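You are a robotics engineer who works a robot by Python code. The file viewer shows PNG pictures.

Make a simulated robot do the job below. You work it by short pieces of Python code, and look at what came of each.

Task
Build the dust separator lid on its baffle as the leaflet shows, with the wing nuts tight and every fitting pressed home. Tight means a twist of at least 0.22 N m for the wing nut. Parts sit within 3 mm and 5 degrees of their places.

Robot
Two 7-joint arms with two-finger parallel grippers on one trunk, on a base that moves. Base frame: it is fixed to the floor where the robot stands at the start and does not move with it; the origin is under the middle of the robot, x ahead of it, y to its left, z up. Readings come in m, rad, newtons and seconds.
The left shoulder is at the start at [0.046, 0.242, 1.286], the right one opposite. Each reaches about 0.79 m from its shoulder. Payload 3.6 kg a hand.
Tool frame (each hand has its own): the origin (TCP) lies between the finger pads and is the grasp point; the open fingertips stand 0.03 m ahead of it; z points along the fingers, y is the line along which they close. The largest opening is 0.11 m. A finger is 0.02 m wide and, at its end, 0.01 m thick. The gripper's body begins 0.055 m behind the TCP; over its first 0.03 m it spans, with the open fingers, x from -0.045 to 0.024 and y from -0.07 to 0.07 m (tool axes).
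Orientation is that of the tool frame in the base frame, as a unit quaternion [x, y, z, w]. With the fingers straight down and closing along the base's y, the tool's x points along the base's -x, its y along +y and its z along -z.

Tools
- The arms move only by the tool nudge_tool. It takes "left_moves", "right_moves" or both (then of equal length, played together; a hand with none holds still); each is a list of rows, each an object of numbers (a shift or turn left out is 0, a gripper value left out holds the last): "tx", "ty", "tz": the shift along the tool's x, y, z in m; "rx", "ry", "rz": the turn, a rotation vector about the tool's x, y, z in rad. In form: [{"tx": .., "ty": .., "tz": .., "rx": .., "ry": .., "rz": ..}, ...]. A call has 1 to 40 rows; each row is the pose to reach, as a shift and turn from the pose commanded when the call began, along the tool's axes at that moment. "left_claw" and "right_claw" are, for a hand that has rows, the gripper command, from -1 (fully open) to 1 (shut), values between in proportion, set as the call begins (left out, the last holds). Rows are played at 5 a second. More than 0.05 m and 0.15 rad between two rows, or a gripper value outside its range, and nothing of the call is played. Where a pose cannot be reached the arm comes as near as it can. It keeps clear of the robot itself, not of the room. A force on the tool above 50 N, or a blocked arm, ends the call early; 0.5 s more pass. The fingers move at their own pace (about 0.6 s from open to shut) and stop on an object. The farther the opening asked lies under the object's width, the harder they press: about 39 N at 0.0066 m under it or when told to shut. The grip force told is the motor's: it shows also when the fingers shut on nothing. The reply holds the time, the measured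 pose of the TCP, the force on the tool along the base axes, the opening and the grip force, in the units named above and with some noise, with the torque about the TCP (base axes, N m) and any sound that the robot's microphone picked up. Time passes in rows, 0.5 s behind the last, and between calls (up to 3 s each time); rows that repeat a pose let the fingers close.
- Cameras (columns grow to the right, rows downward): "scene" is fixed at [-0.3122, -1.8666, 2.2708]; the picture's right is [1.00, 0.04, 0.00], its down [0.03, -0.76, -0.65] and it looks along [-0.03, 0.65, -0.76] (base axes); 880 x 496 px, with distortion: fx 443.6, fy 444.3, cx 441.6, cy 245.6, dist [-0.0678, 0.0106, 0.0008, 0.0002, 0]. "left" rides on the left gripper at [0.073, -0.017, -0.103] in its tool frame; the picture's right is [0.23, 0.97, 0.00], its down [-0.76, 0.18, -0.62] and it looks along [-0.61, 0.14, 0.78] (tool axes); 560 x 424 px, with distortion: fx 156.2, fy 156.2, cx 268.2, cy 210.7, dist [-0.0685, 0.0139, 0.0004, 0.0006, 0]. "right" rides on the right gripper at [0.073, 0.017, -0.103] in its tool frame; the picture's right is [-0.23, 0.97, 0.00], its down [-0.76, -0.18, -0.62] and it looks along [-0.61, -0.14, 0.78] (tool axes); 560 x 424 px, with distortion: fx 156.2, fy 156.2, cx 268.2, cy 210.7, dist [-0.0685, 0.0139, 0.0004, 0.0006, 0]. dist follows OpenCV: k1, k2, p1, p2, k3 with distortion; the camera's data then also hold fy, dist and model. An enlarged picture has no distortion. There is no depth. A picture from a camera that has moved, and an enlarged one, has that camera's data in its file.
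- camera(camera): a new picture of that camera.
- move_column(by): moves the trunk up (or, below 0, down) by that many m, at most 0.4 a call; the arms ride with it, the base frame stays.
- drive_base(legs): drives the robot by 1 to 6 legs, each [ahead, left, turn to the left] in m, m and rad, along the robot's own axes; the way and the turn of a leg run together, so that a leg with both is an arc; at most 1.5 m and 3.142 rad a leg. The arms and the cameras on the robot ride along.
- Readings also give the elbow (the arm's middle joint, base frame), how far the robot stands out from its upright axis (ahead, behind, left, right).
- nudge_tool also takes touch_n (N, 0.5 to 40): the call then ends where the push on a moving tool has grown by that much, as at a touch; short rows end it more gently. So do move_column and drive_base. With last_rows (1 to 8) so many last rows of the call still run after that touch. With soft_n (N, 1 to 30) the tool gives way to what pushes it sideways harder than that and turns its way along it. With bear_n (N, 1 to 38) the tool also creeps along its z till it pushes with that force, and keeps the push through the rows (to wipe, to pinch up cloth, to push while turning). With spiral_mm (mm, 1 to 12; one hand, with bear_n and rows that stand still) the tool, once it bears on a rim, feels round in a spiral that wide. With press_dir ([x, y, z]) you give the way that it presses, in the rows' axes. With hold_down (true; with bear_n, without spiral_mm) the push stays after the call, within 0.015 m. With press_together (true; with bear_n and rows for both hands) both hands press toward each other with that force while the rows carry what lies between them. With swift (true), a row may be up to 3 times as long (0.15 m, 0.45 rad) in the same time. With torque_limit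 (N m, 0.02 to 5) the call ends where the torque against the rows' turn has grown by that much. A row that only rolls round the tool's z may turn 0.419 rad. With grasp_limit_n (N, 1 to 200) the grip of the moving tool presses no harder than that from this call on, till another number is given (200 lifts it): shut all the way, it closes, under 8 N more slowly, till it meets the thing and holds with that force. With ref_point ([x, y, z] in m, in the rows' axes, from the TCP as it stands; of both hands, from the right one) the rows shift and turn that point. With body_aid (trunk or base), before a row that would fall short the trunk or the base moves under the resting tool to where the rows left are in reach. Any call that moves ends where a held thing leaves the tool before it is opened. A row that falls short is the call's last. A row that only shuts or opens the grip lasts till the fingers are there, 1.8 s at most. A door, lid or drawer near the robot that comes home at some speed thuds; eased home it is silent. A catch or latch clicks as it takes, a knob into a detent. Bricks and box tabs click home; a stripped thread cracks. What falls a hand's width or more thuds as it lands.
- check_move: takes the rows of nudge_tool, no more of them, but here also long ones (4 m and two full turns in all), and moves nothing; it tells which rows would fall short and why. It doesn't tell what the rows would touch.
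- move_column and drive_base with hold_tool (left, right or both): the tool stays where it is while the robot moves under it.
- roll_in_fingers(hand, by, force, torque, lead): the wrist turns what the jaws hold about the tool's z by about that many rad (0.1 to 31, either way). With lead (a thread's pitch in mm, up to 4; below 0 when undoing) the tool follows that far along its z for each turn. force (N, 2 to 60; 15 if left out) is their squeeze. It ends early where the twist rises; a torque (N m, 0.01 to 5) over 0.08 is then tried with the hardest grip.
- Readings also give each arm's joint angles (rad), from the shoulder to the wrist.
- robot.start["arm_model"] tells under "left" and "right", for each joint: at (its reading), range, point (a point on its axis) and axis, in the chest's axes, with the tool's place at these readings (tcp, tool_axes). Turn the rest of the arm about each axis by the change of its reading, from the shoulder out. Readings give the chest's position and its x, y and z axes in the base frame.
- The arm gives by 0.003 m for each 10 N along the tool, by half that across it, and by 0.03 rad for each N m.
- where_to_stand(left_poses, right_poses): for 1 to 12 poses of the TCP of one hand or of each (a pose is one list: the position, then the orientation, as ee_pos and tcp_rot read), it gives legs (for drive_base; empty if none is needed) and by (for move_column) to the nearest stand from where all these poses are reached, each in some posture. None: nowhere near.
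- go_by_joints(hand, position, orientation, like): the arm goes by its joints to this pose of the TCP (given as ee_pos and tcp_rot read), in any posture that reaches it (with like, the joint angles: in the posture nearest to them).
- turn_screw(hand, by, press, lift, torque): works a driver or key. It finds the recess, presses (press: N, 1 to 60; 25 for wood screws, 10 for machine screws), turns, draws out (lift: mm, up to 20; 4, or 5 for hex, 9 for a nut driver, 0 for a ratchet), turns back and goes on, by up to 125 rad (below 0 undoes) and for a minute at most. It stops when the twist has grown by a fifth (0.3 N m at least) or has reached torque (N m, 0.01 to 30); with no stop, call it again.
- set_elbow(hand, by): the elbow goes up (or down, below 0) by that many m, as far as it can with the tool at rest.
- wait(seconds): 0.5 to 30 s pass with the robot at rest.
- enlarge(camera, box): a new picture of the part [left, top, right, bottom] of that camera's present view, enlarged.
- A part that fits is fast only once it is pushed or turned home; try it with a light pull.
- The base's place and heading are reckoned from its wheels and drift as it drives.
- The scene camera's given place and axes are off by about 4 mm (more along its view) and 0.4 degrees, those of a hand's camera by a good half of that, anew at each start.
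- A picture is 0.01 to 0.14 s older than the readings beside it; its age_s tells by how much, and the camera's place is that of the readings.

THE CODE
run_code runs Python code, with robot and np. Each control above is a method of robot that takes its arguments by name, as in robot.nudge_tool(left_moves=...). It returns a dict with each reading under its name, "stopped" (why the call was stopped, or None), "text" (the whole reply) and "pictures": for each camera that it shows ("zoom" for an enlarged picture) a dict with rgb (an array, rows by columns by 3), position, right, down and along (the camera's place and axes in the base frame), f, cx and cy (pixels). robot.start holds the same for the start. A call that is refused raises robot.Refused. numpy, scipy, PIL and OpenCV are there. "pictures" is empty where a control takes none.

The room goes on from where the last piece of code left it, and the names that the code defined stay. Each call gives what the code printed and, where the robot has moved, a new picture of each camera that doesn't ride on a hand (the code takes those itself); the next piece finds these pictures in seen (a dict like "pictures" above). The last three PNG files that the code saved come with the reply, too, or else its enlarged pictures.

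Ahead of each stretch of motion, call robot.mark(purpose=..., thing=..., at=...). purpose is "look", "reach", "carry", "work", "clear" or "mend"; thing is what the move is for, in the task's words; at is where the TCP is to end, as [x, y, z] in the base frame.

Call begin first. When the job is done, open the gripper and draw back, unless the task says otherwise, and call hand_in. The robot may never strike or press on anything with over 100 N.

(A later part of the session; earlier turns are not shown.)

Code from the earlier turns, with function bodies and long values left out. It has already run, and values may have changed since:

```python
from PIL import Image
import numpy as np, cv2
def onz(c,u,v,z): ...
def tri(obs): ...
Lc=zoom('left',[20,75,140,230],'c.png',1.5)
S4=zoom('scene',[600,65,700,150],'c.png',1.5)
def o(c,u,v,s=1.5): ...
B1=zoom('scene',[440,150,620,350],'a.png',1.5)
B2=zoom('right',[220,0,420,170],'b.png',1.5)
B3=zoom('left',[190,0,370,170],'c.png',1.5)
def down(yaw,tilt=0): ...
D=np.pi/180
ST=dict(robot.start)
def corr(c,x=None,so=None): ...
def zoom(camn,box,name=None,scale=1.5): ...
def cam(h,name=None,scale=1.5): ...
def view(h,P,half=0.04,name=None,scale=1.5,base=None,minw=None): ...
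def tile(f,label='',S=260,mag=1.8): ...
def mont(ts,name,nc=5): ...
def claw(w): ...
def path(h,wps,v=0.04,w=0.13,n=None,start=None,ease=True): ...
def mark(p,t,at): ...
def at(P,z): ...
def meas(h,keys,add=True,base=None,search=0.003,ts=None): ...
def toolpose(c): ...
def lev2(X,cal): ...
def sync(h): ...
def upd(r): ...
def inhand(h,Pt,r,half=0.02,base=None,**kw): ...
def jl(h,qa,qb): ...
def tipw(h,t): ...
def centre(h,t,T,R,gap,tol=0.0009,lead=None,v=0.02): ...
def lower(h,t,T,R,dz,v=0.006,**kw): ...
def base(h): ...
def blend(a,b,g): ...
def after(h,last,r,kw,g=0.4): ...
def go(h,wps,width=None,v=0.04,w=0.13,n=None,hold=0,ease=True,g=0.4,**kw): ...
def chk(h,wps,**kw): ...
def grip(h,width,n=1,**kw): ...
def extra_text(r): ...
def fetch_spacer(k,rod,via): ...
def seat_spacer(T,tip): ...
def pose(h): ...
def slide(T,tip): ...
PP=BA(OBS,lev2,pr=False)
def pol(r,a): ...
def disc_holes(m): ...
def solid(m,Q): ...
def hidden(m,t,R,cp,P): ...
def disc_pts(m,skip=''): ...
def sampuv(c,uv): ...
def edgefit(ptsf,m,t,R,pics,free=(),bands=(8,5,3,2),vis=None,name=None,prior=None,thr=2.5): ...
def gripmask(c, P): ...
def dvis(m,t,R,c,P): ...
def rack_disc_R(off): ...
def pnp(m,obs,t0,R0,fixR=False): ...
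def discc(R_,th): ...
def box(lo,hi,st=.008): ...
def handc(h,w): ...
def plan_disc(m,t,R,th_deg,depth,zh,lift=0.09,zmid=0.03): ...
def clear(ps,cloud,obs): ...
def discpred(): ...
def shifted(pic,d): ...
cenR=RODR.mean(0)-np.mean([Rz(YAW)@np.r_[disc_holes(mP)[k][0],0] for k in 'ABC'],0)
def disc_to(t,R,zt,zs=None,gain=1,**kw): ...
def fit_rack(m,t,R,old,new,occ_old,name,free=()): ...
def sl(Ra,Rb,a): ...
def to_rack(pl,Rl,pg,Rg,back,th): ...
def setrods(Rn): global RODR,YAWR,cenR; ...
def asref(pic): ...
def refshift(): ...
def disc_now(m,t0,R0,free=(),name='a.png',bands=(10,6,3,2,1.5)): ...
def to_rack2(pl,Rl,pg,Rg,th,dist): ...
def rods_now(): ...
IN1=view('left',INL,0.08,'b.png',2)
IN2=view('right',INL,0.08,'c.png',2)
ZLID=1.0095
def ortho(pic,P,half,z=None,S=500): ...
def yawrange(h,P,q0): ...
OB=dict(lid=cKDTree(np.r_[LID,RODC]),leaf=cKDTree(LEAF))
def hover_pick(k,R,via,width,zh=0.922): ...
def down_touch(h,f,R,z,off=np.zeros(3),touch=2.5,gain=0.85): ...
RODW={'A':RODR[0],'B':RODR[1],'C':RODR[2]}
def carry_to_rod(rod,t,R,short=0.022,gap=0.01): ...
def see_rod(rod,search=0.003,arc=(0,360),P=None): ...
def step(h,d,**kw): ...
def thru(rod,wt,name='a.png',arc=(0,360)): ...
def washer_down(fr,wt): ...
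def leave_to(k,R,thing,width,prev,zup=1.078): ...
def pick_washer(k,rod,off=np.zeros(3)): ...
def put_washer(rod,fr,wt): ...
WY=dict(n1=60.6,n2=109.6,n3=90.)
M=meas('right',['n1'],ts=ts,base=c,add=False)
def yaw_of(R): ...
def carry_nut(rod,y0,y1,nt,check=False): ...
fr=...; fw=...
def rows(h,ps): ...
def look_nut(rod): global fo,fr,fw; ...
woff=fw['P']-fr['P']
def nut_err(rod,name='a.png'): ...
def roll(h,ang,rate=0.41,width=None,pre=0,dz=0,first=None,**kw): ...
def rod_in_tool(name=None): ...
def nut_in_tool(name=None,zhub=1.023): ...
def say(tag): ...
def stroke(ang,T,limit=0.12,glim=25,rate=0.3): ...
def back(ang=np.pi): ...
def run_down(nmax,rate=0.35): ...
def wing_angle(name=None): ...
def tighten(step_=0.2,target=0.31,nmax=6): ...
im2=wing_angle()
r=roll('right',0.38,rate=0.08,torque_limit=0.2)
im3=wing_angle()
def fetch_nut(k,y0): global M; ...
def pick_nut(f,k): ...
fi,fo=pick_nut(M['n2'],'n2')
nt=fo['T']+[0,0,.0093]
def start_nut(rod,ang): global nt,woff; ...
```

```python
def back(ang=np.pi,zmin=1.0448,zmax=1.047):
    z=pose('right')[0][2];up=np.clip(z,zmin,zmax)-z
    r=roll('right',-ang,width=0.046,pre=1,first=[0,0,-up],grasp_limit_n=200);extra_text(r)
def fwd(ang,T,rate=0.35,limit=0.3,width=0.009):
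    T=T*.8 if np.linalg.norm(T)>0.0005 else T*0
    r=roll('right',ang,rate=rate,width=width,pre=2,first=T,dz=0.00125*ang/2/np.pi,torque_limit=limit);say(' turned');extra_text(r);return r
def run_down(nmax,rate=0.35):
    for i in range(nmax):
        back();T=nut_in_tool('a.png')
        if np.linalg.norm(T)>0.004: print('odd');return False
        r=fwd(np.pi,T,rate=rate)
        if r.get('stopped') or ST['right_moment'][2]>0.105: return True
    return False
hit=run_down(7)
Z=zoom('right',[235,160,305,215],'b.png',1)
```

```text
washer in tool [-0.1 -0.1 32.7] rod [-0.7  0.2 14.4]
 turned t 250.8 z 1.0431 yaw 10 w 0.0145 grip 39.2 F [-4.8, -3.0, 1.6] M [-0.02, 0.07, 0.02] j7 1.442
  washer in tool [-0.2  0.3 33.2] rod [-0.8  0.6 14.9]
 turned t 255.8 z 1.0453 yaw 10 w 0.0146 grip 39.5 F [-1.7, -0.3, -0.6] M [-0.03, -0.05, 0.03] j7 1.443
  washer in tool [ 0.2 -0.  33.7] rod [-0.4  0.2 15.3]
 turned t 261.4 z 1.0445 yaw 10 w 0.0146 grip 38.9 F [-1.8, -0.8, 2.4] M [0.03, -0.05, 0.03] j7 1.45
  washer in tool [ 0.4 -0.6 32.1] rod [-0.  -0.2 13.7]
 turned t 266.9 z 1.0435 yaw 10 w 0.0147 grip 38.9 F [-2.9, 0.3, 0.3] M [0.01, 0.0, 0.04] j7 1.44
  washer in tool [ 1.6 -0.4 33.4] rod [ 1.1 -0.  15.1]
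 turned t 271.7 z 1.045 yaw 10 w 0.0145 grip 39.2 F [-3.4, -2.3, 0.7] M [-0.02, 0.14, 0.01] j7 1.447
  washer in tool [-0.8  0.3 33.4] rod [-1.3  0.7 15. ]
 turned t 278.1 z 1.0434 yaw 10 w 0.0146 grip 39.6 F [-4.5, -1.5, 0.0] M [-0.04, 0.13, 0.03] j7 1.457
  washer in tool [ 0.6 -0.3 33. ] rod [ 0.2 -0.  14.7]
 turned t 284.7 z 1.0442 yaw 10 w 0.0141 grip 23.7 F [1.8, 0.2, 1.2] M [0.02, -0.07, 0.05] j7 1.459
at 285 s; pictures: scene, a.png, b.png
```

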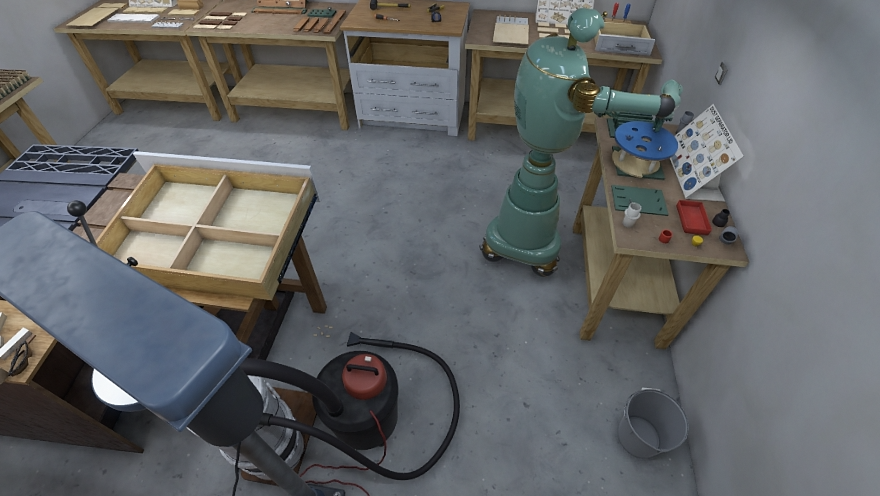

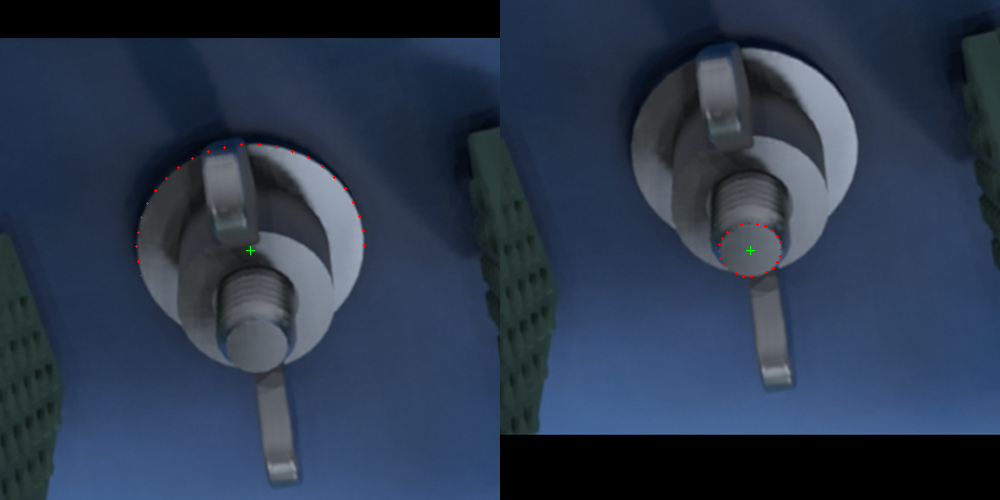

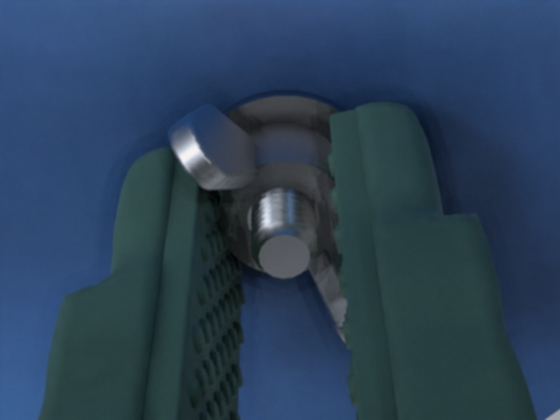

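```python
print([l for l in ST['text'].split('\n') if 'allow' in l and l.startswith('right')])
im0=wing_angle()
r=roll('right',1.42,rate=0.1,width=0,pre=1,torque_limit=0.33);say(' tight');extra_text(r)
print([l for l in ST['text'].split('\n') if 'allow' in l and l.startswith('right')])
im1=wing_angle();mont([im0,im1],'a.png')
```

```text
["right joints allow a turn about the tool's z of: [1.92, -4.712]"]
 tight t 287.2 z 1.044 yaw -31 w 0.0141 grip 39.6 F [0.1, -0.8, 1.6] M [-0.01, 0.03, 0.06] j7 2.129
  >> ['stopped in row 11 (right hand): the torque grew by the amount asked; the commanded pose is now the measured one']
["right joints allow a turn about the tool's z of: [1.222, -5.411]"]
at 287 s; pictures: scene, a.png
```

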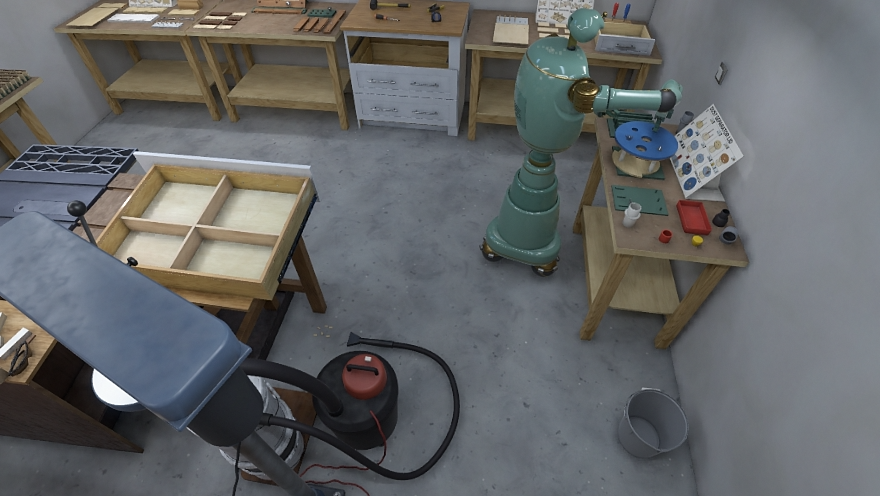

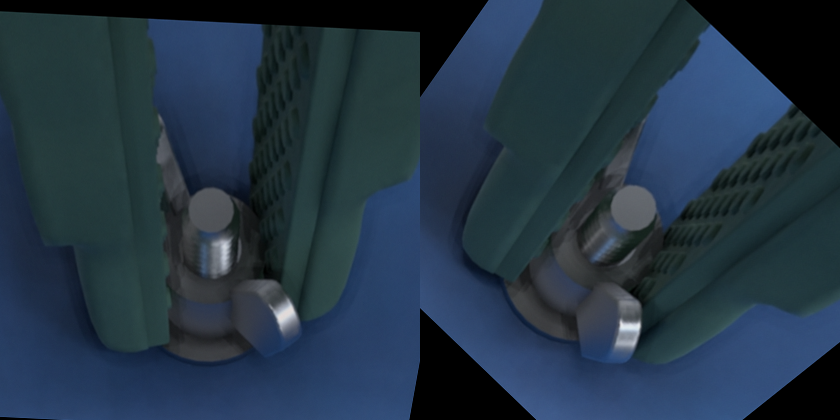

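```python
r=tighten(0.12,target=0.28,nmax=1)
im2=wing_angle();mont([im1,im2],'a.png')
```

```text
tight t 288.1 z 1.0443 yaw -32 w 0.0142 grip 38.6 F [-0.4, 0.2, 1.5] M [-0.08, 0.02, 0.15] j7 2.143
  >> ['stopped in row 3 (right hand): the torque grew by the amount asked; the commanded pose is now the measured one']
at 288 s; pictures: scene, a.png
```

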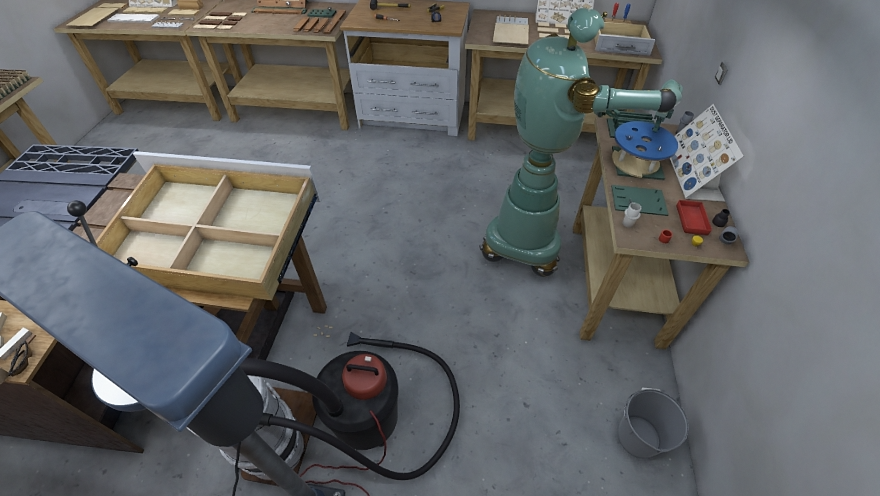

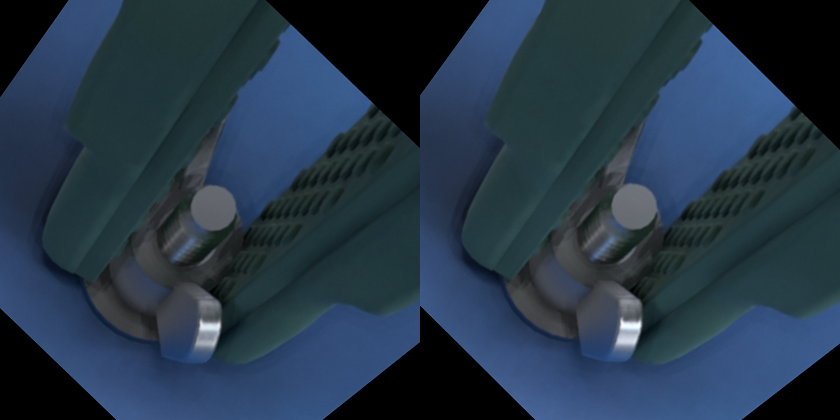

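```python
fetch_nut('n3',-32)
fi,fo=pick_nut(M['n3'],'n3');nt=fo['T']+[0,0,.0093]
mark('carry','wing nut',at(RODW['C'],1.047))
if 0.013<ST['right_width']<0.017 and carry_nut('C',WY['n3'],235,nt): look_nut('C')
```

```text
right t 288.8 p [0.6893 0.0206 1.0448] z [-0.001 -0.002 -1.   ] yaw -31.9 w 0.0463 grip 0.0 F [-0.1, -0.5, 0.9] M [0.01, 0.02, 0.02] q [ 1.74  0.38 -1.94  1.4   2.17 -1.51  2.14]
21 clear {'lid': 0.023, 'leaf': 0.191}
right t 293.8 p [ 0.5127 -0.3606  0.9255] z [ 0.001  0.001 -1.   ] yaw 90.0 w 0.0463 grip 0.1 F [0.5, -0.2, 0.0] M [0.01, -0.01, -0.02] q [ 1.43  1.6  -2.01  2.    1.59 -1.16 -0.57]
right n3 [0.5 0.6 0. ] 4.34 0.0
right t 295.0 p [ 0.5121 -0.3621  0.9002] z [ 0.002  0.    -1.   ] yaw 89.8 w 0.028 grip 0.1 F [0.0, 0.4, -0.1] M [0.01, 0.03, 0.0] q [ 1.38  1.54 -2.04  1.95  1.53 -1.06 -0.59]
in hand [ 0.2  0.5 23.4] 4.34
right t 296.2 p [ 0.5122 -0.3611  0.9007] z [-0.  0. -1.] yaw 89.9 w 0.0149 grip 22.9 F [-0.1, -0.9, 0.3] M [-0.01, 0.0, 0.04] q [ 1.38  1.54 -2.04  1.95  1.54 -1.07 -0.58]
in hand [-0.2 -0.1 23.9] 4.33
in hand [-1.  -0.1 23.9] 7.25
21 clear {'lid': 0.028, 'leaf': 0.198, 'lh': 0.236}
every row is in reach
right t 301.4 p [ 0.6585 -0.1424  1.0725] z [-0.001 -0.003 -1.   ] yaw -125.4 w 0.0149 grip 22.9 F [0.1, -0.3, 0.1] M [0.02, -0.03, -0.01] q [ 1.52  0.93 -1.52  1.79  2.1  -1.88 -2.46]
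["right joints allow a turn about the tool's z of: [5.76, -0.524]"]
rod [ 0.8 -0.9  0. ] in tool [12.1  0.4 42.3]
in hand [-0.1 -0.1 23.9] 7.99
[  0.44130824   0.56143885 -18.33040139] 0.012053123602837326
at 301 s; pictures: scene, c.png, a.png, b.png
```

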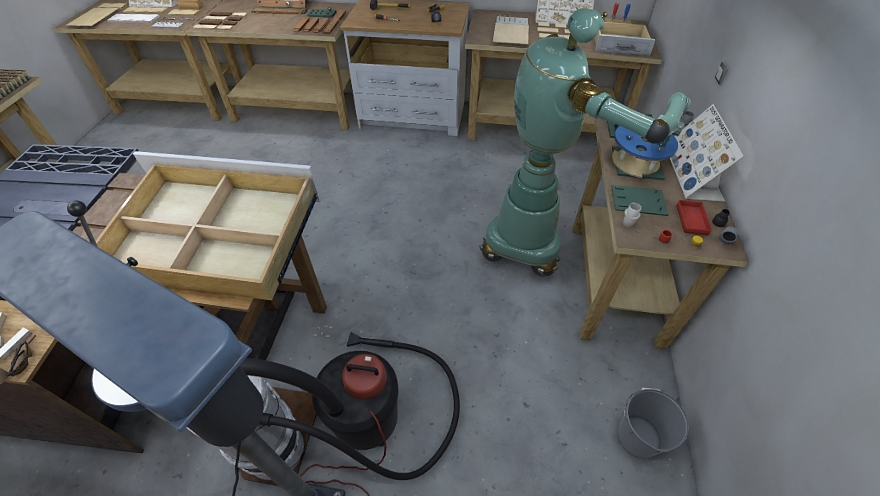

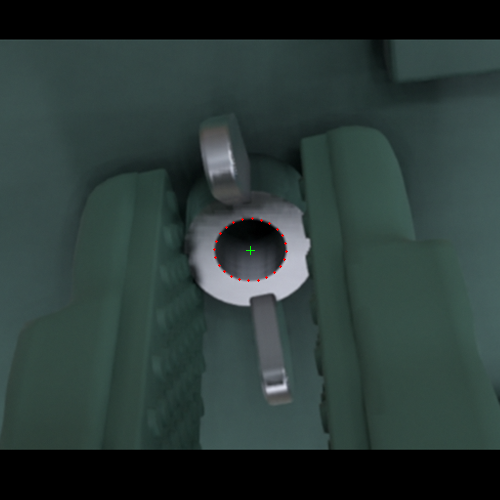

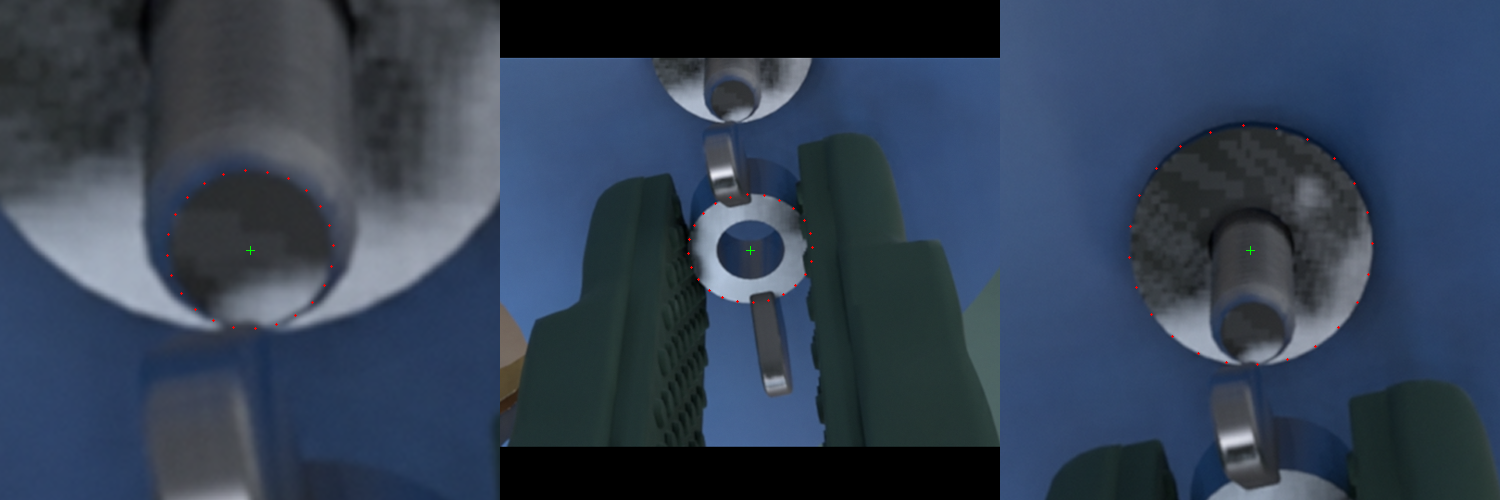

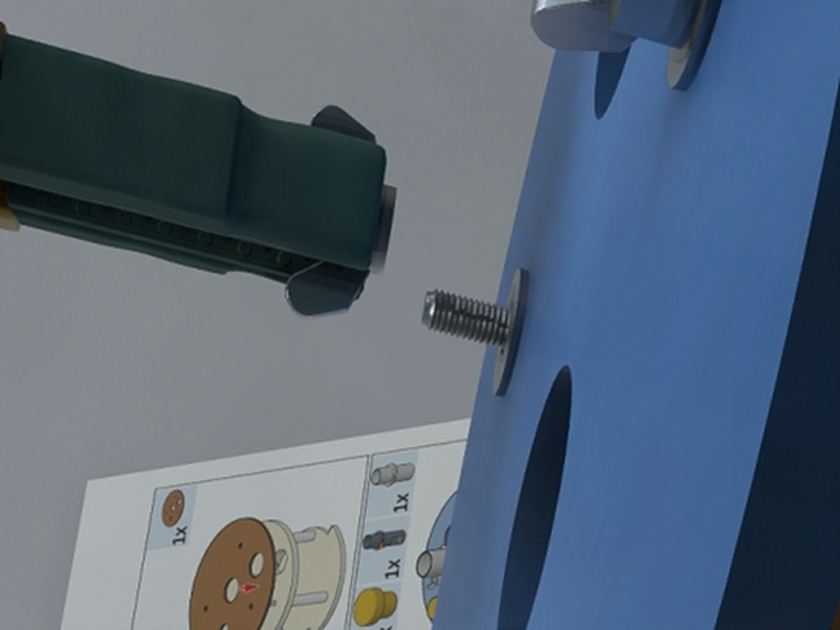

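```python
ok=start_nut('C',230*D)
if ok and tipw('right',nt)[2]<1.018:
    hit=run_down(7)
    Z=zoom('right',[235,160,305,215],'b.png',1)
```

```text
right t 302.3 p [ 0.6677 -0.1305  1.064 ] z [-0.002 -0.004 -1.   ] yaw -125.5 w 0.0149 grip 22.8 F [-0.1, 0.3, -1.2] M [0.01, 0.0, 0.03] q [ 1.5   0.88 -1.52  1.74  2.08 -1.87 -2.47]
rod - nut (tool mm) [-0.4  0.   0.7]
right t 303.9 p [ 0.6657 -0.1329  1.051 ] z [-0.001 -0.003 -1.   ] yaw -125.5 w 0.0149 grip 22.8 F [-0.3, 0.3, -0.1] M [-0.01, -0.03, 0.01] q [ 1.47  0.89 -1.51  1.74  2.04 -1.84 -2.48]
rod - nut (tool mm) [  0.3   0.5 -12. ]
 first t 307.8 z 1.0483 yaw 5 w 0.0149 grip 23.0 F [-0.7, -0.6, 2.7] M [0.02, 0.03, 0.0] j7 1.403
sank 0.0026060559164187147 nut bottom 1.0151851164130352
rod - nut (tool mm) [  0.4   0.1 -14.6]
  washer in tool [ 1.8  0.6 33.1] rod [ 1.7  1.  14.8]
 turned t 312.7 z 1.0453 yaw 5 w 0.0147 grip 39.1 F [-4.8, -0.9, 0.8] M [-0.03, 0.02, 0.02] j7 1.398
  washer in tool [ 0.1 -0.8 34.1] rod [-0.3 -0.3 15.7]
 turned t 318.3 z 1.044 yaw 5 w 0.0146 grip 39.3 F [-3.5, -0.1, 0.2] M [-0.08, -0.04, 0.03] j7 1.396
  washer in tool [-0.  -0.  32.8] rod [-0.4  0.5 14.5]
 turned t 323.6 z 1.0441 yaw 5 w 0.0146 grip 39.6 F [-1.0, 0.7, 1.7] M [-0.07, 0.0, -0.01] j7 1.391
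  washer in tool [ 0.4 -0.5 32.2] rod [ 0.1  0.  13.9]
 turned t 329.0 z 1.0434 yaw 5 w 0.0148 grip 39.4 F [-3.2, -0.1, -0.3] M [-0.06, -0.01, 0.05] j7 1.4
  washer in tool [-0.2 -0.9 33.6] rod [-0.9 -0.4 15.2]
 turned t 334.6 z 1.0436 yaw 4 w 0.0144 grip 39.4 F [-1.2, -2.9, 0.5] M [0.02, -0.05, 0.01] j7 1.403
  washer in tool [ 0.1  0.4 33.7] rod [-0.3  0.9 15.3]
 turned t 339.8 z 1.0443 yaw 5 w 0.0148 grip 38.9 F [-0.4, -0.5, 0.9] M [-0.03, 0.03, 0.02] j7 1.396
  washer in tool [ 0.5 -0.  34.1] rod [ 0.1  0.4 15.7]
 turned t 346.0 z 1.0453 yaw 5 w 0.0142 grip 23.8 F [-1.3, 0.0, 2.2] M [-0.03, 0.02, 0.1] j7 1.396
at 346 s; pictures: scene, a.png, b.png
```

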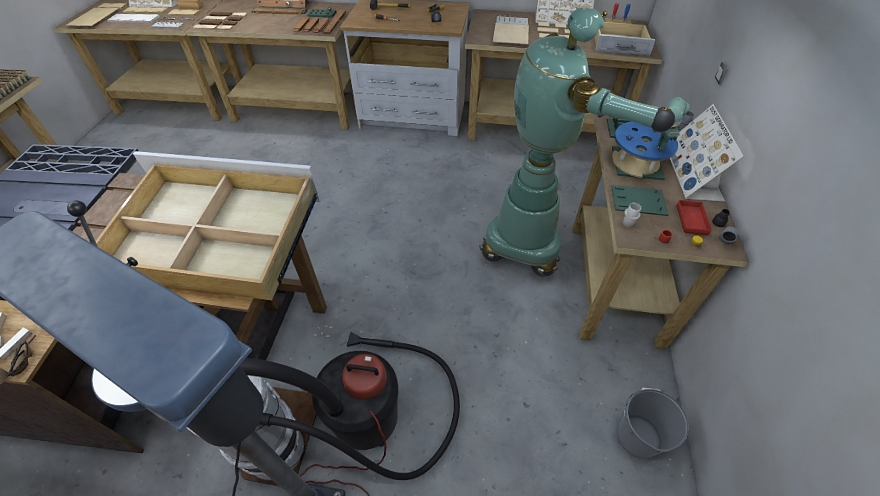

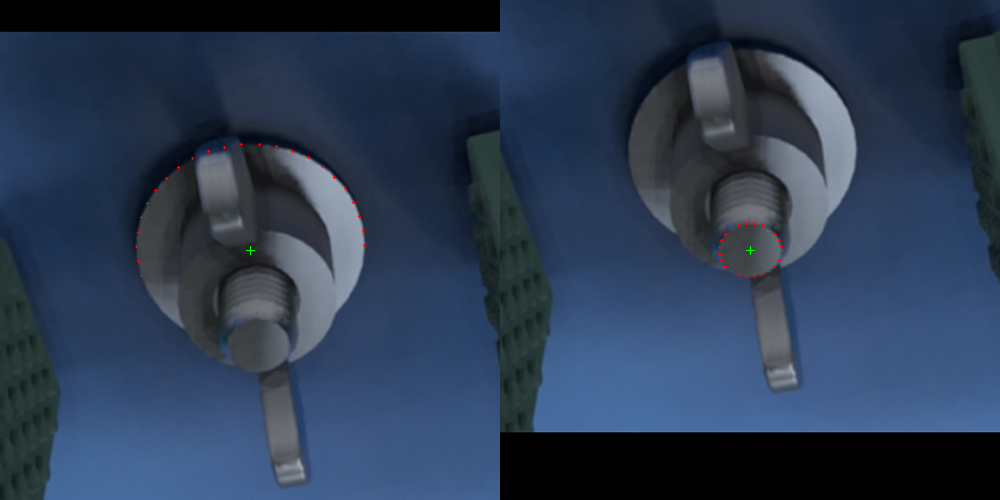

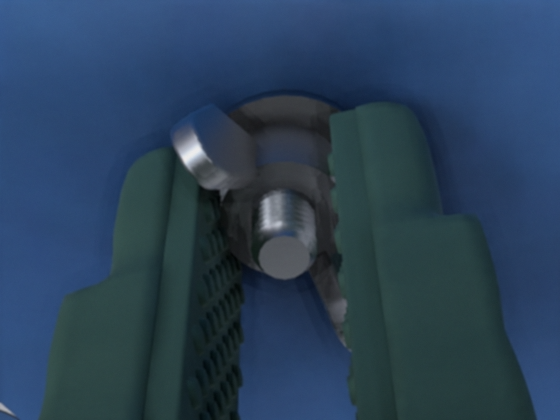

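```python
im0=wing_angle()
r=roll('right',1.42,rate=0.1,width=0,pre=1,torque_limit=0.33);say(' tight');extra_text(r)
print([l for l in ST['text'].split('\n') if 'allow' in l and l.startswith('right')])
im1=wing_angle();mont([im0,im1],'a.png')
```

```text
tight t 348.3 z 1.0444 yaw -31 w 0.0141 grip 38.7 F [-1.9, -0.7, 1.4] M [-0.06, 0.08, 0.05] j7 1.991
  >> ['stopped in row 10 (right hand): the torque grew by the amount asked; the commanded pose is now the measured one']
["right joints allow a turn about the tool's z of: [1.222, -5.236]"]
at 348 s; pictures: scene, a.png
```

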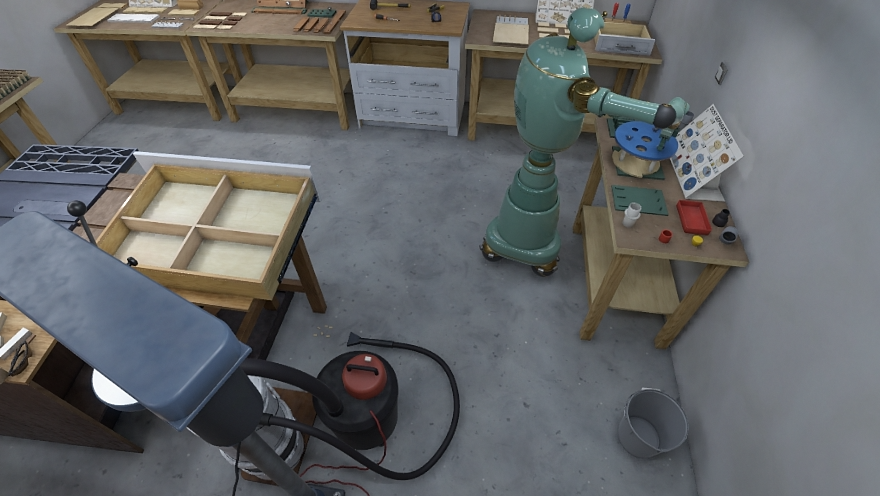

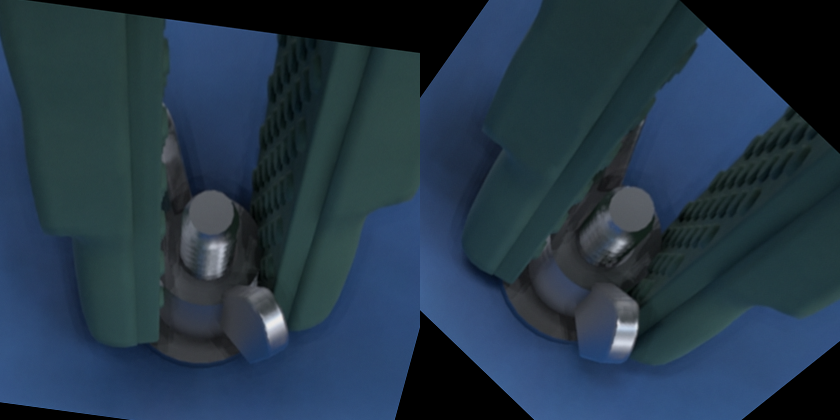

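```python
for c in (B1,B2,B3): c['stand']=0
def T3(*obs): 
    P,r=tri([(corr(c),u,v) for c,u,v in obs]);return P.round(4),r
print('clip1',T3(o(B3,254,150),o(B2,286,273),o(B1,635,477)))
print('clip2',T3(o(B3,298,205),o(B2,333,293),o(B1,657,440)))
print('shelfL',T3(o(B3,470,515),o(B2,585,472),o(B1,853,207)))
print('shelfR',T3(o(B3,52,348),o(B2,180,518)))
print('feet',onz(*o(corr(B1),815,310),0),onz(*o(corr(B1),845,703),0))
for u,v in ((270,150),(330,222),(400,245),(460,260),(520,240),(565,185),(584,90)): print(onz(*o(corr(B3),u,v),0.17).round(3),end=' ')
print()
print('inlet top',T3(o(IN1,468,617,2),o(IN2,672,560,2),o(S4,995,423)))
print('pointer tip',T3(o(IN1,326,497,2),o(IN2,282,541,2)),'corner',T3(o(IN1,359,440,2),o(IN2,375,461,2)))
A1=zoom('scene',[615,195,655,232],'a.png',1.2);A2=zoom('scene',[705,203,745,248],'b.png',1.2);A3=zoom('scene',[540,90,640,180],'c.png',1.2)
```

```text
clip1 (array([ 0.1358, -0.239 ,  0.1169]), array([0.0019, 0.0028, 0.001 ]))
clip2 (array([ 0.1801, -0.1615,  0.1183]), array([0.0024, 0.0029, 0.001 ]))
shelfL (array([0.5394, 0.2454, 0.2784]), array([0.0019, 0.0032, 0.0019]))
shelfR (array([ 0.4508, -0.515 ,  0.2761]), array([0.0059, 0.0059]))
feet [0.53533757 0.25373025 0.        ] [ 0.44786174 -0.5801537   0.        ]
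[ 0.14  -0.206  0.17 ] [ 0.194 -0.103  0.17 ] [0.194 0.014 0.17 ] [0.188 0.117 0.17 ] [0.143 0.206 0.17 ] [0.069 0.251 0.17 ] [-0.024  0.236  0.17 ] 
inlet top (array([0.9448, 0.2253, 0.9901]), array([0.0013, 0.0018, 0.0006]))
pointer tip (array([0.9725, 0.183 , 0.9507]), array([0.0016, 0.0016])) corner (array([0.9476, 0.1933, 0.9506]), array([0.0014, 0.0014]))
at 348 s; pictures: a.png, b.png, c.png
```

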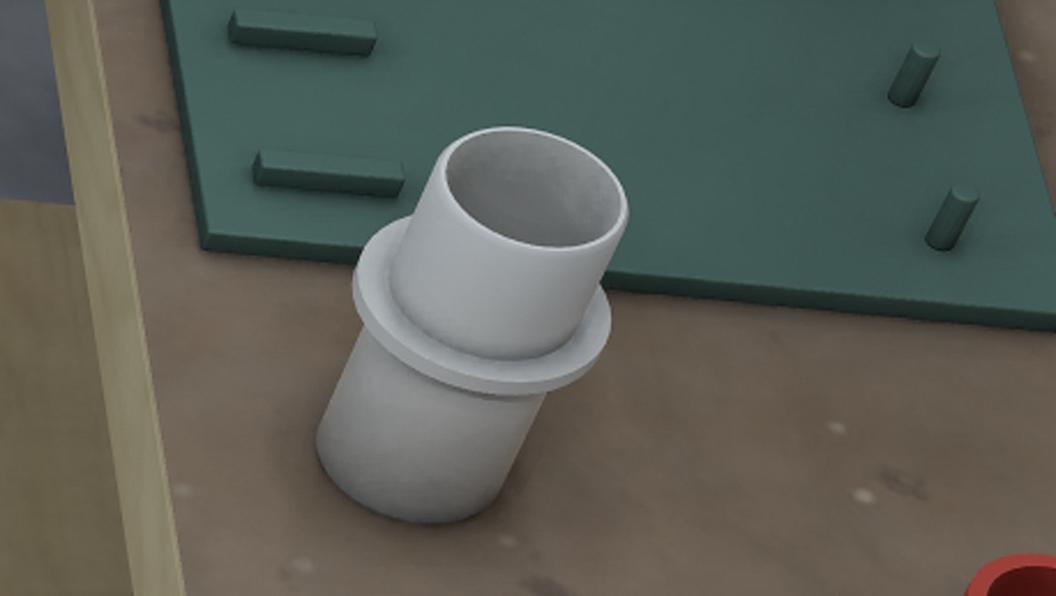

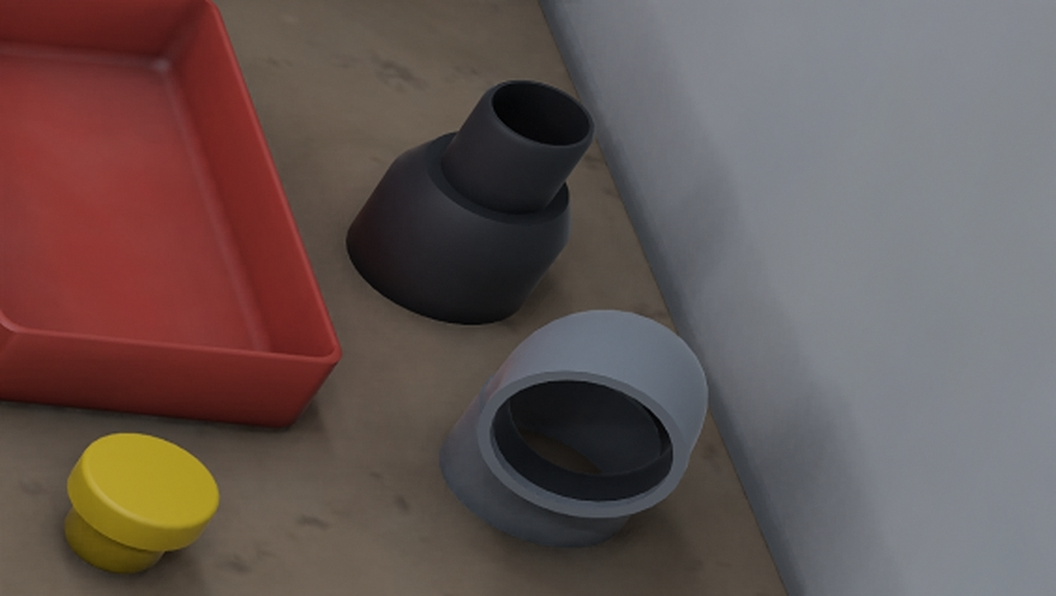

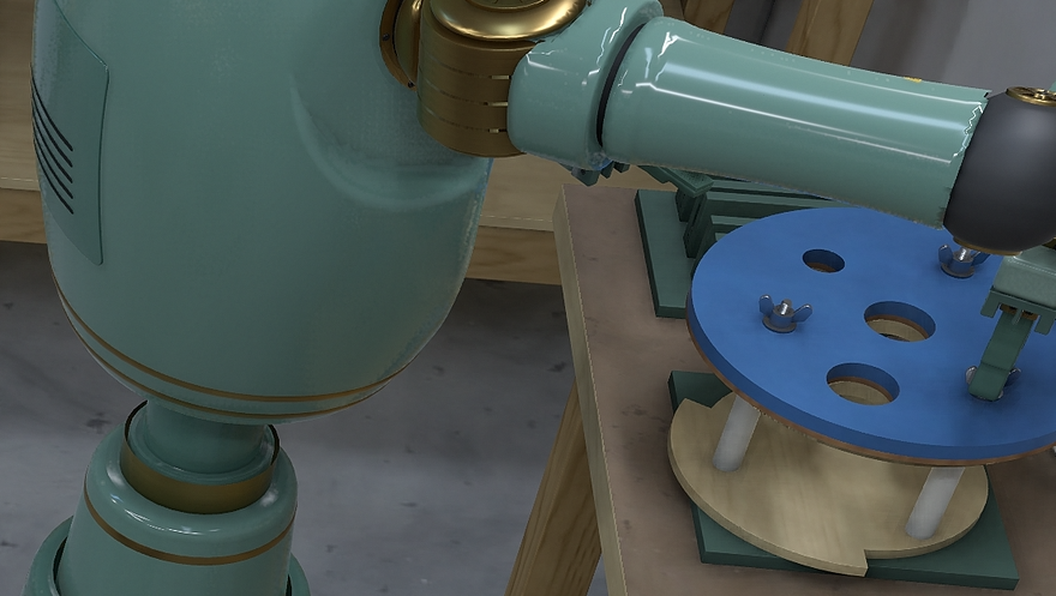

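```python
PW=PP['white'].copy();print(PW)
Rf=down(0)
p0,R0=base('right');tg=at(PW,1.08)
wp=[(at(p0,1.075),R0),(at(p0+(tg-p0)*.3,1.09),sl(R0,Rf,.4)),(at(p0+(tg-p0)*.9,1.06),Rf),(at(PW,1.018),Rf)]
hv=at(cenR,ZLID+.12)
res=robot.check_move(right_moves=rows('right',path('right',wp+[(at(PW,.955),Rf),(at(PW,1.08),Rf),(hv,Rf),(at(hv,1.045),Rf)],start=base('right'),n=40)));print(res['text'])
if 'every row' in res['text']:
    mark('clear','wing nut',at(p0,1.08));grip('right',0.046)
    mark('reach','white outlet pipe',at(PW,.955))
    go('right',wp,width=0.068)
    c=cam('right','a.png');WZ=view('right',PW-[0,0,.04],.055,'b.png',base=c)
```

```text
[ 0.47418447 -0.48265719  0.9644354 ]
every row is in reach
right t 348.9 p [ 0.6662 -0.1323  1.0443] z [-0.004 -0.    -1.   ] yaw -30.8 w 0.046 grip 0.0 F [-0.4, 0.2, -0.6] M [0.0, -0.01, 0.01] q [ 1.82  0.83 -2.02  1.72  2.07 -1.47  1.99]
right t 352.0 p [ 0.4755 -0.4812  1.0184] z [ 0.003  0.001 -1.   ] yaw 0.0 w 0.0681 grip 0.1 F [0.3, 0.0, 0.5] M [-0.01, 0.02, 0.01] q [ 2.1   2.06 -2.11  1.92  1.91 -1.84  0.68]
at 352 s; pictures: scene, a.png, b.png
```

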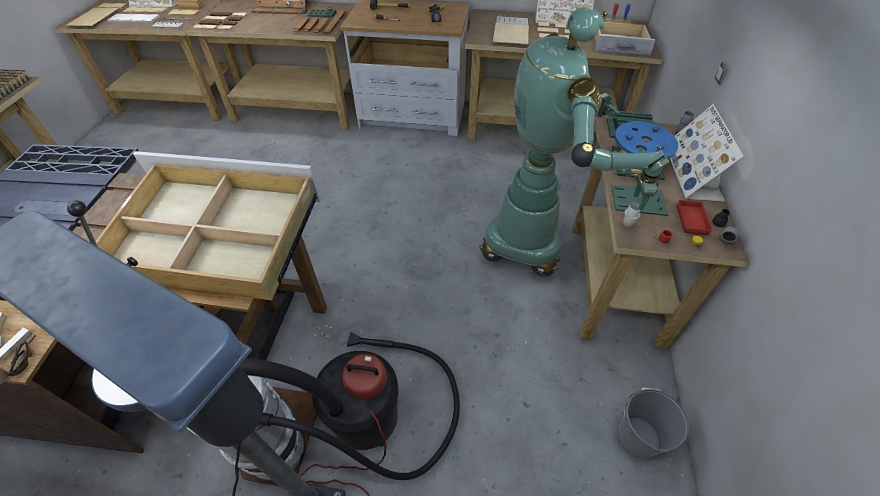

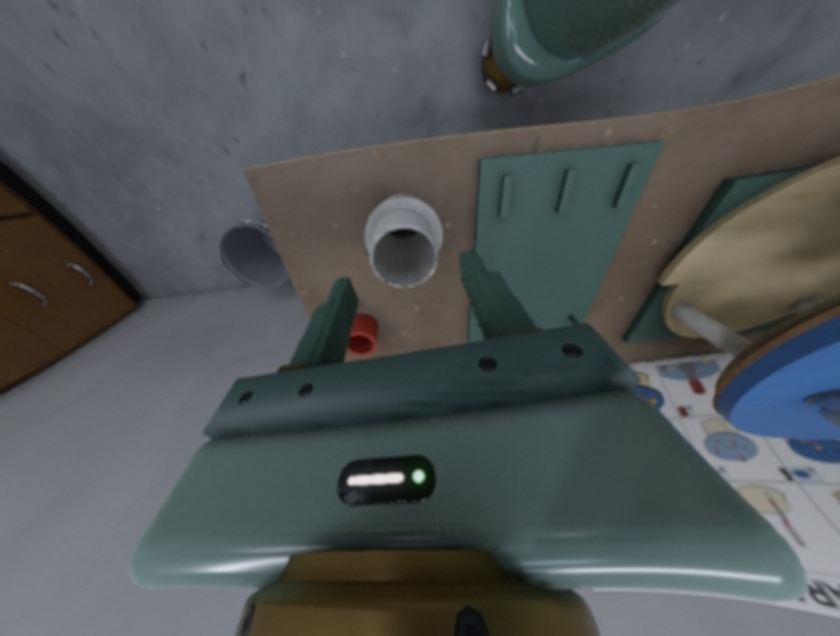

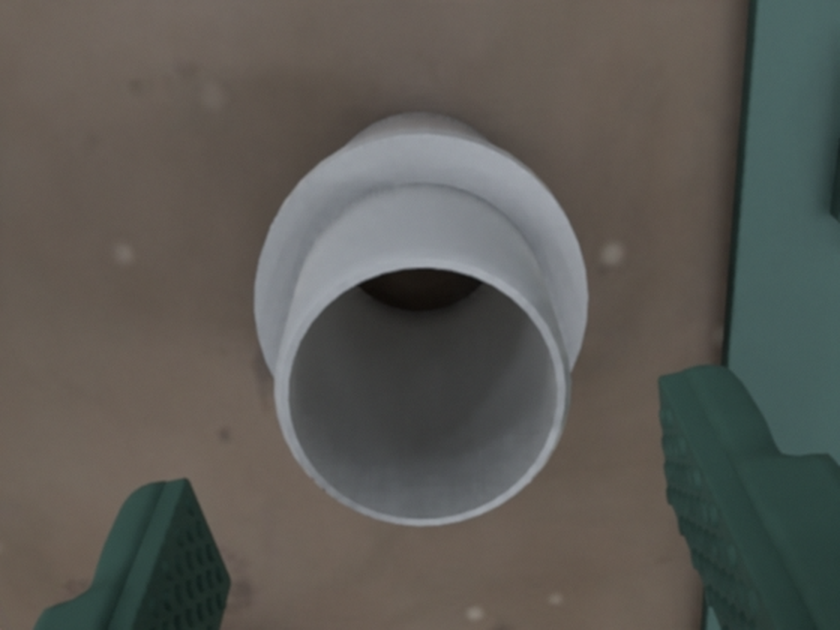

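```python
from matplotlib.path import Path as MPath
```

```text
Traceback (most recent call last):
  File "code95", line 1, in <module>
    from matplotlib.path import Path as MPath
ModuleNotFoundError: No module named 'matplotlib'
at 352 s; pictures: none, as the robot has not moved
```

```python
def rev_model(circ,segs):
    def ptsf(m):
        a=np.linspace(0,2*np.pi,60,endpoint=False);Q=[];Tn=[]
        for r,zz in circ(m): Q.append(np.c_[r*np.cos(a),r*np.sin(a),np.full(60,zz)]);Tn.append(np.c_[-np.sin(a),np.cos(a),0*a])
        return np.vstack(Q),np.vstack(Tn)
    def vis(m,t,R,c,P):
        a=R.T@(c['position']-t);Q=(P-t)@R;d=a-Q;d/=np.linalg.norm(d,axis=1)[:,None]
        X=Q[:,None]+np.arange(.001,.16,.0007)[None,:,None]*d[:,None];rr=np.linalg.norm(X[...,:2],axis=-1);zz=X[...,2];hid=np.zeros(len(P),bool);e=2e-4
        for z0,z1,ri,r0,r1 in segs(m):
            hid|=((zz>z0+e)&(zz<z1-e)&(rr>ri+e)&(rr<r0+(r1-r0)*(zz-z0)/(z1-z0)-e)).any(1)
        return ~hid&gripmask(c,P)
    return ptsf,vis
pipe_pts,pipe_vis=rev_model(lambda m:[(m['ri'],0),(m['rc'],-m['h1']),(m['rc'],-m['h1']-m['tc']),(m['ro'],-m['h1']),(m['rl'],-m['H']),(m['ri'],-m['H'])],
   lambda m:[(-m['h1'],0,m['ri'],m['ro'],m['ro']-.0003),(-m['h1']-m['tc'],-m['h1'],m['ri'],m['rc'],m['rc']),(-m['H'],-m['h1'],m['ri'],m['rl'],m['rl'])])
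upright=lambda t,R:np.r_[R[0,2],R[1,2],R[0,1]]/0.0005
mW=dict(ri=.022,ro=.025,rl=.025,rc=.032,h1=.04,tc=.005,H=.105)
mW,tW,RW=edgefit(pipe_pts,mW,PW,np.eye(3),[WZ,A1,Lc],free=('ri','ro','rl','rc','h1','tc','H'),bands=(10,6,4,3,2),vis=pipe_vis,name='a.png',prior=upright)
print({k:round(float(v),4) for k,v in mW.items()},tW.round(4))
```

```text
fit n [157, 197, 195] med px 0.31
{'ri': 0.023, 'ro': 0.0251, 'rl': 0.025, 'rc': 0.0331, 'h1': 0.0408, 'tc': 0.0048, 'H': 0.1044} [ 0.4738 -0.4824  0.9648]
at 352 s; pictures: a.png
```

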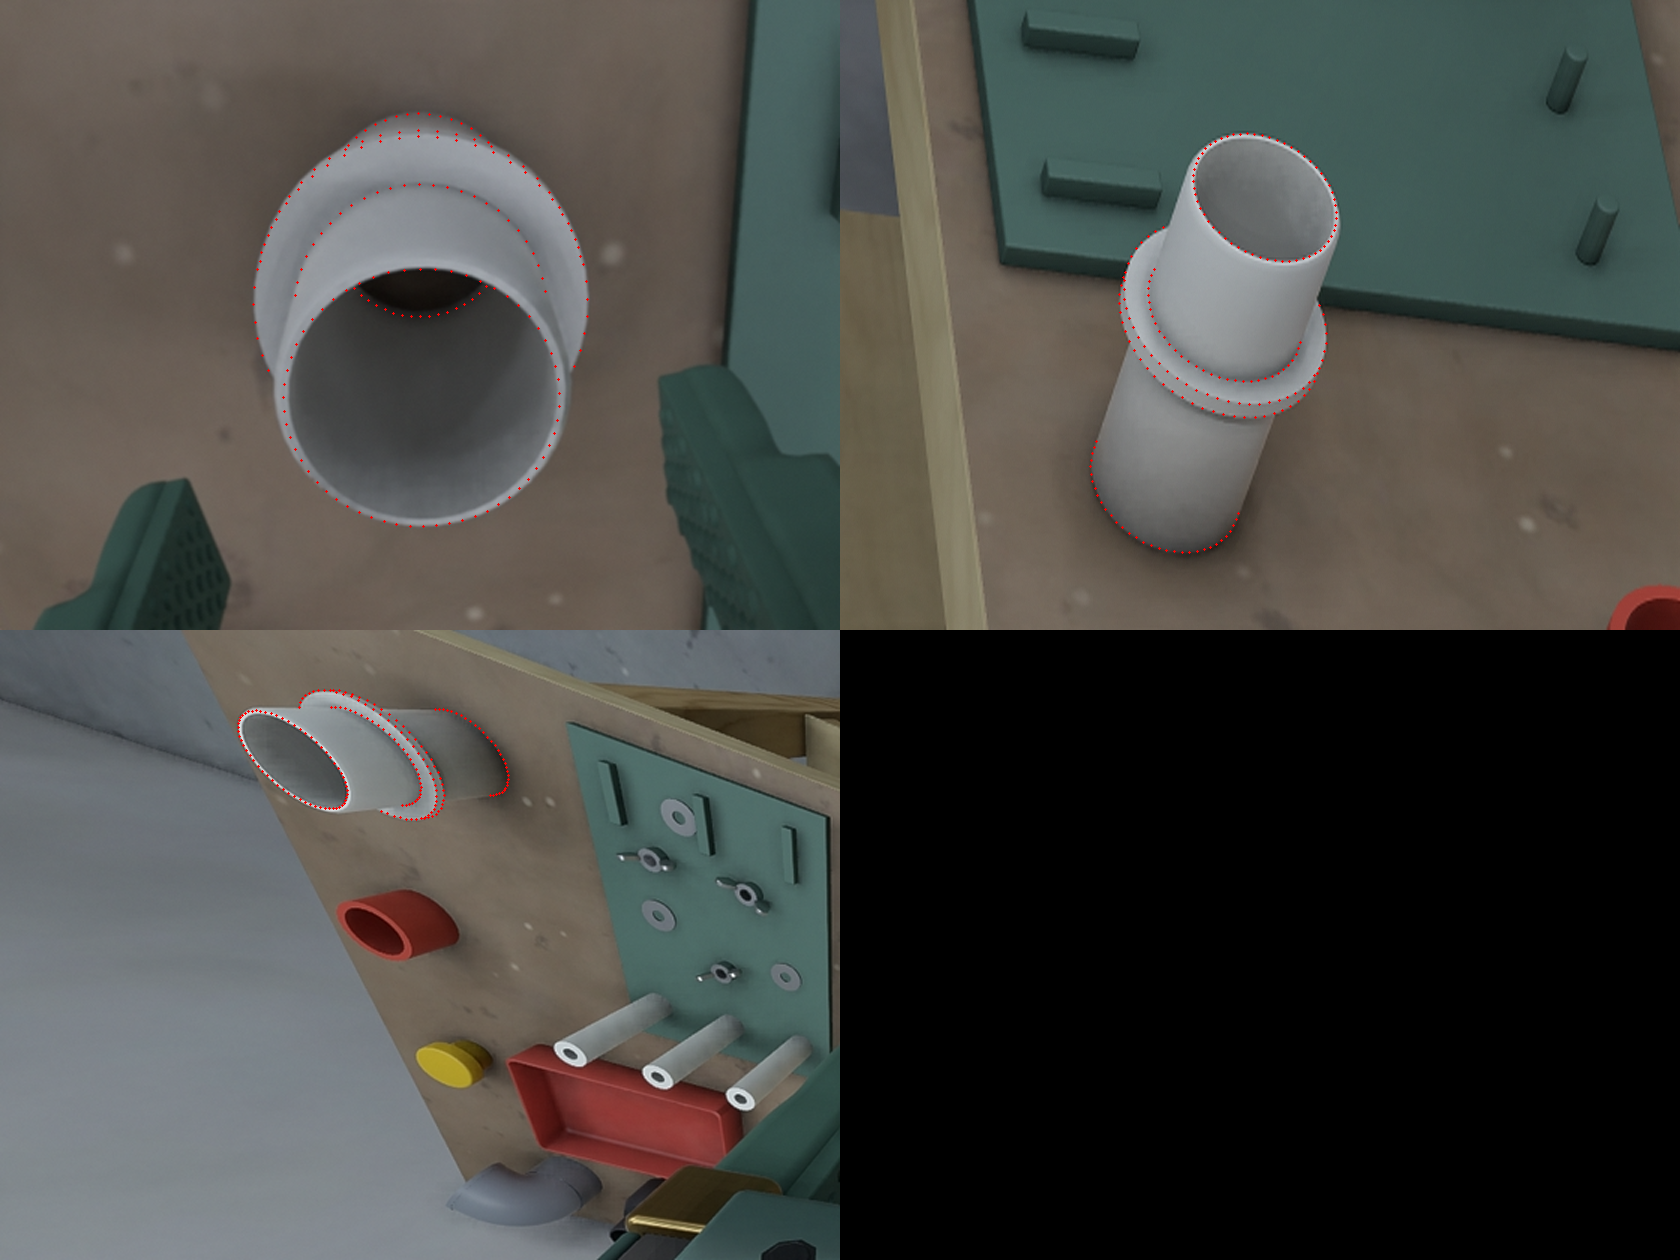

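```python
mW.update(ri=.0225,ro=.025,rl=.025,rc=.033,h1=.04,tc=.005,H=.105)
pc,Rc=toolpose(WZ);p0,R0=base('right');zc=pose('right')[0][2]
d=at(tW-(pc+Rc[:,2]*.06),0)*.85
go('right',[(at(p0+d,p0[2]-.025),Rf),(at(p0+d,p0[2]-zc+.9562),Rf)],v=0.02,g=0)
grip('right',0,grasp_limit_n=200)
p0,R0=base('right');hv=at(cenR,ZLID+.096+.022)
mark('carry','white outlet pipe',at(cenR,ZLID+.036))
go('right',[(at(p0,1.03),Rf),(at(p0+(hv-p0)*.2,1.12),Rf),(at(p0+(hv-p0)*.55,1.15),Rf),(at(p0+(hv-p0)*.9,1.148),Rf),(hv,Rf)])
c=cam('right','a.png');LZ=view('right',at(cenR,ZLID),.05,'b.png',base=c);LZ2=zoom('right',[130,60,410,270],'c.png')
```

```text
right t 353.4 p [ 0.4732 -0.4835  0.9566] z [ 0.002  0.001 -1.   ] yaw 0.0 w 0.0681 grip 0.1 F [-0.4, -0.7, 0.3] M [-0.01, 0.02, 0.02] q [ 2.19  2.07 -2.35  1.84  1.74 -1.64  0.57]
right t 354.4 p [ 0.4732 -0.4828  0.9568] z [ 0.    -0.001 -1.   ] yaw 0.0 w 0.0487 grip 38.9 F [-0.8, 0.0, 0.9] M [0.0, -0.01, 0.01] q [ 2.19  2.07 -2.35  1.84  1.74 -1.64  0.58]
right t 358.1 p [ 0.6296 -0.0471  1.1262] z [ 0.001 -0.    -1.   ] yaw 0.1 w 0.0487 grip 39.0 F [0.0, 0.2, -0.2] M [0.01, 0.02, 0.01] q [ 1.77  0.71 -1.7   1.83  2.23 -1.82  1.86]
at 358 s; pictures: scene, a.png, b.png, c.png
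```

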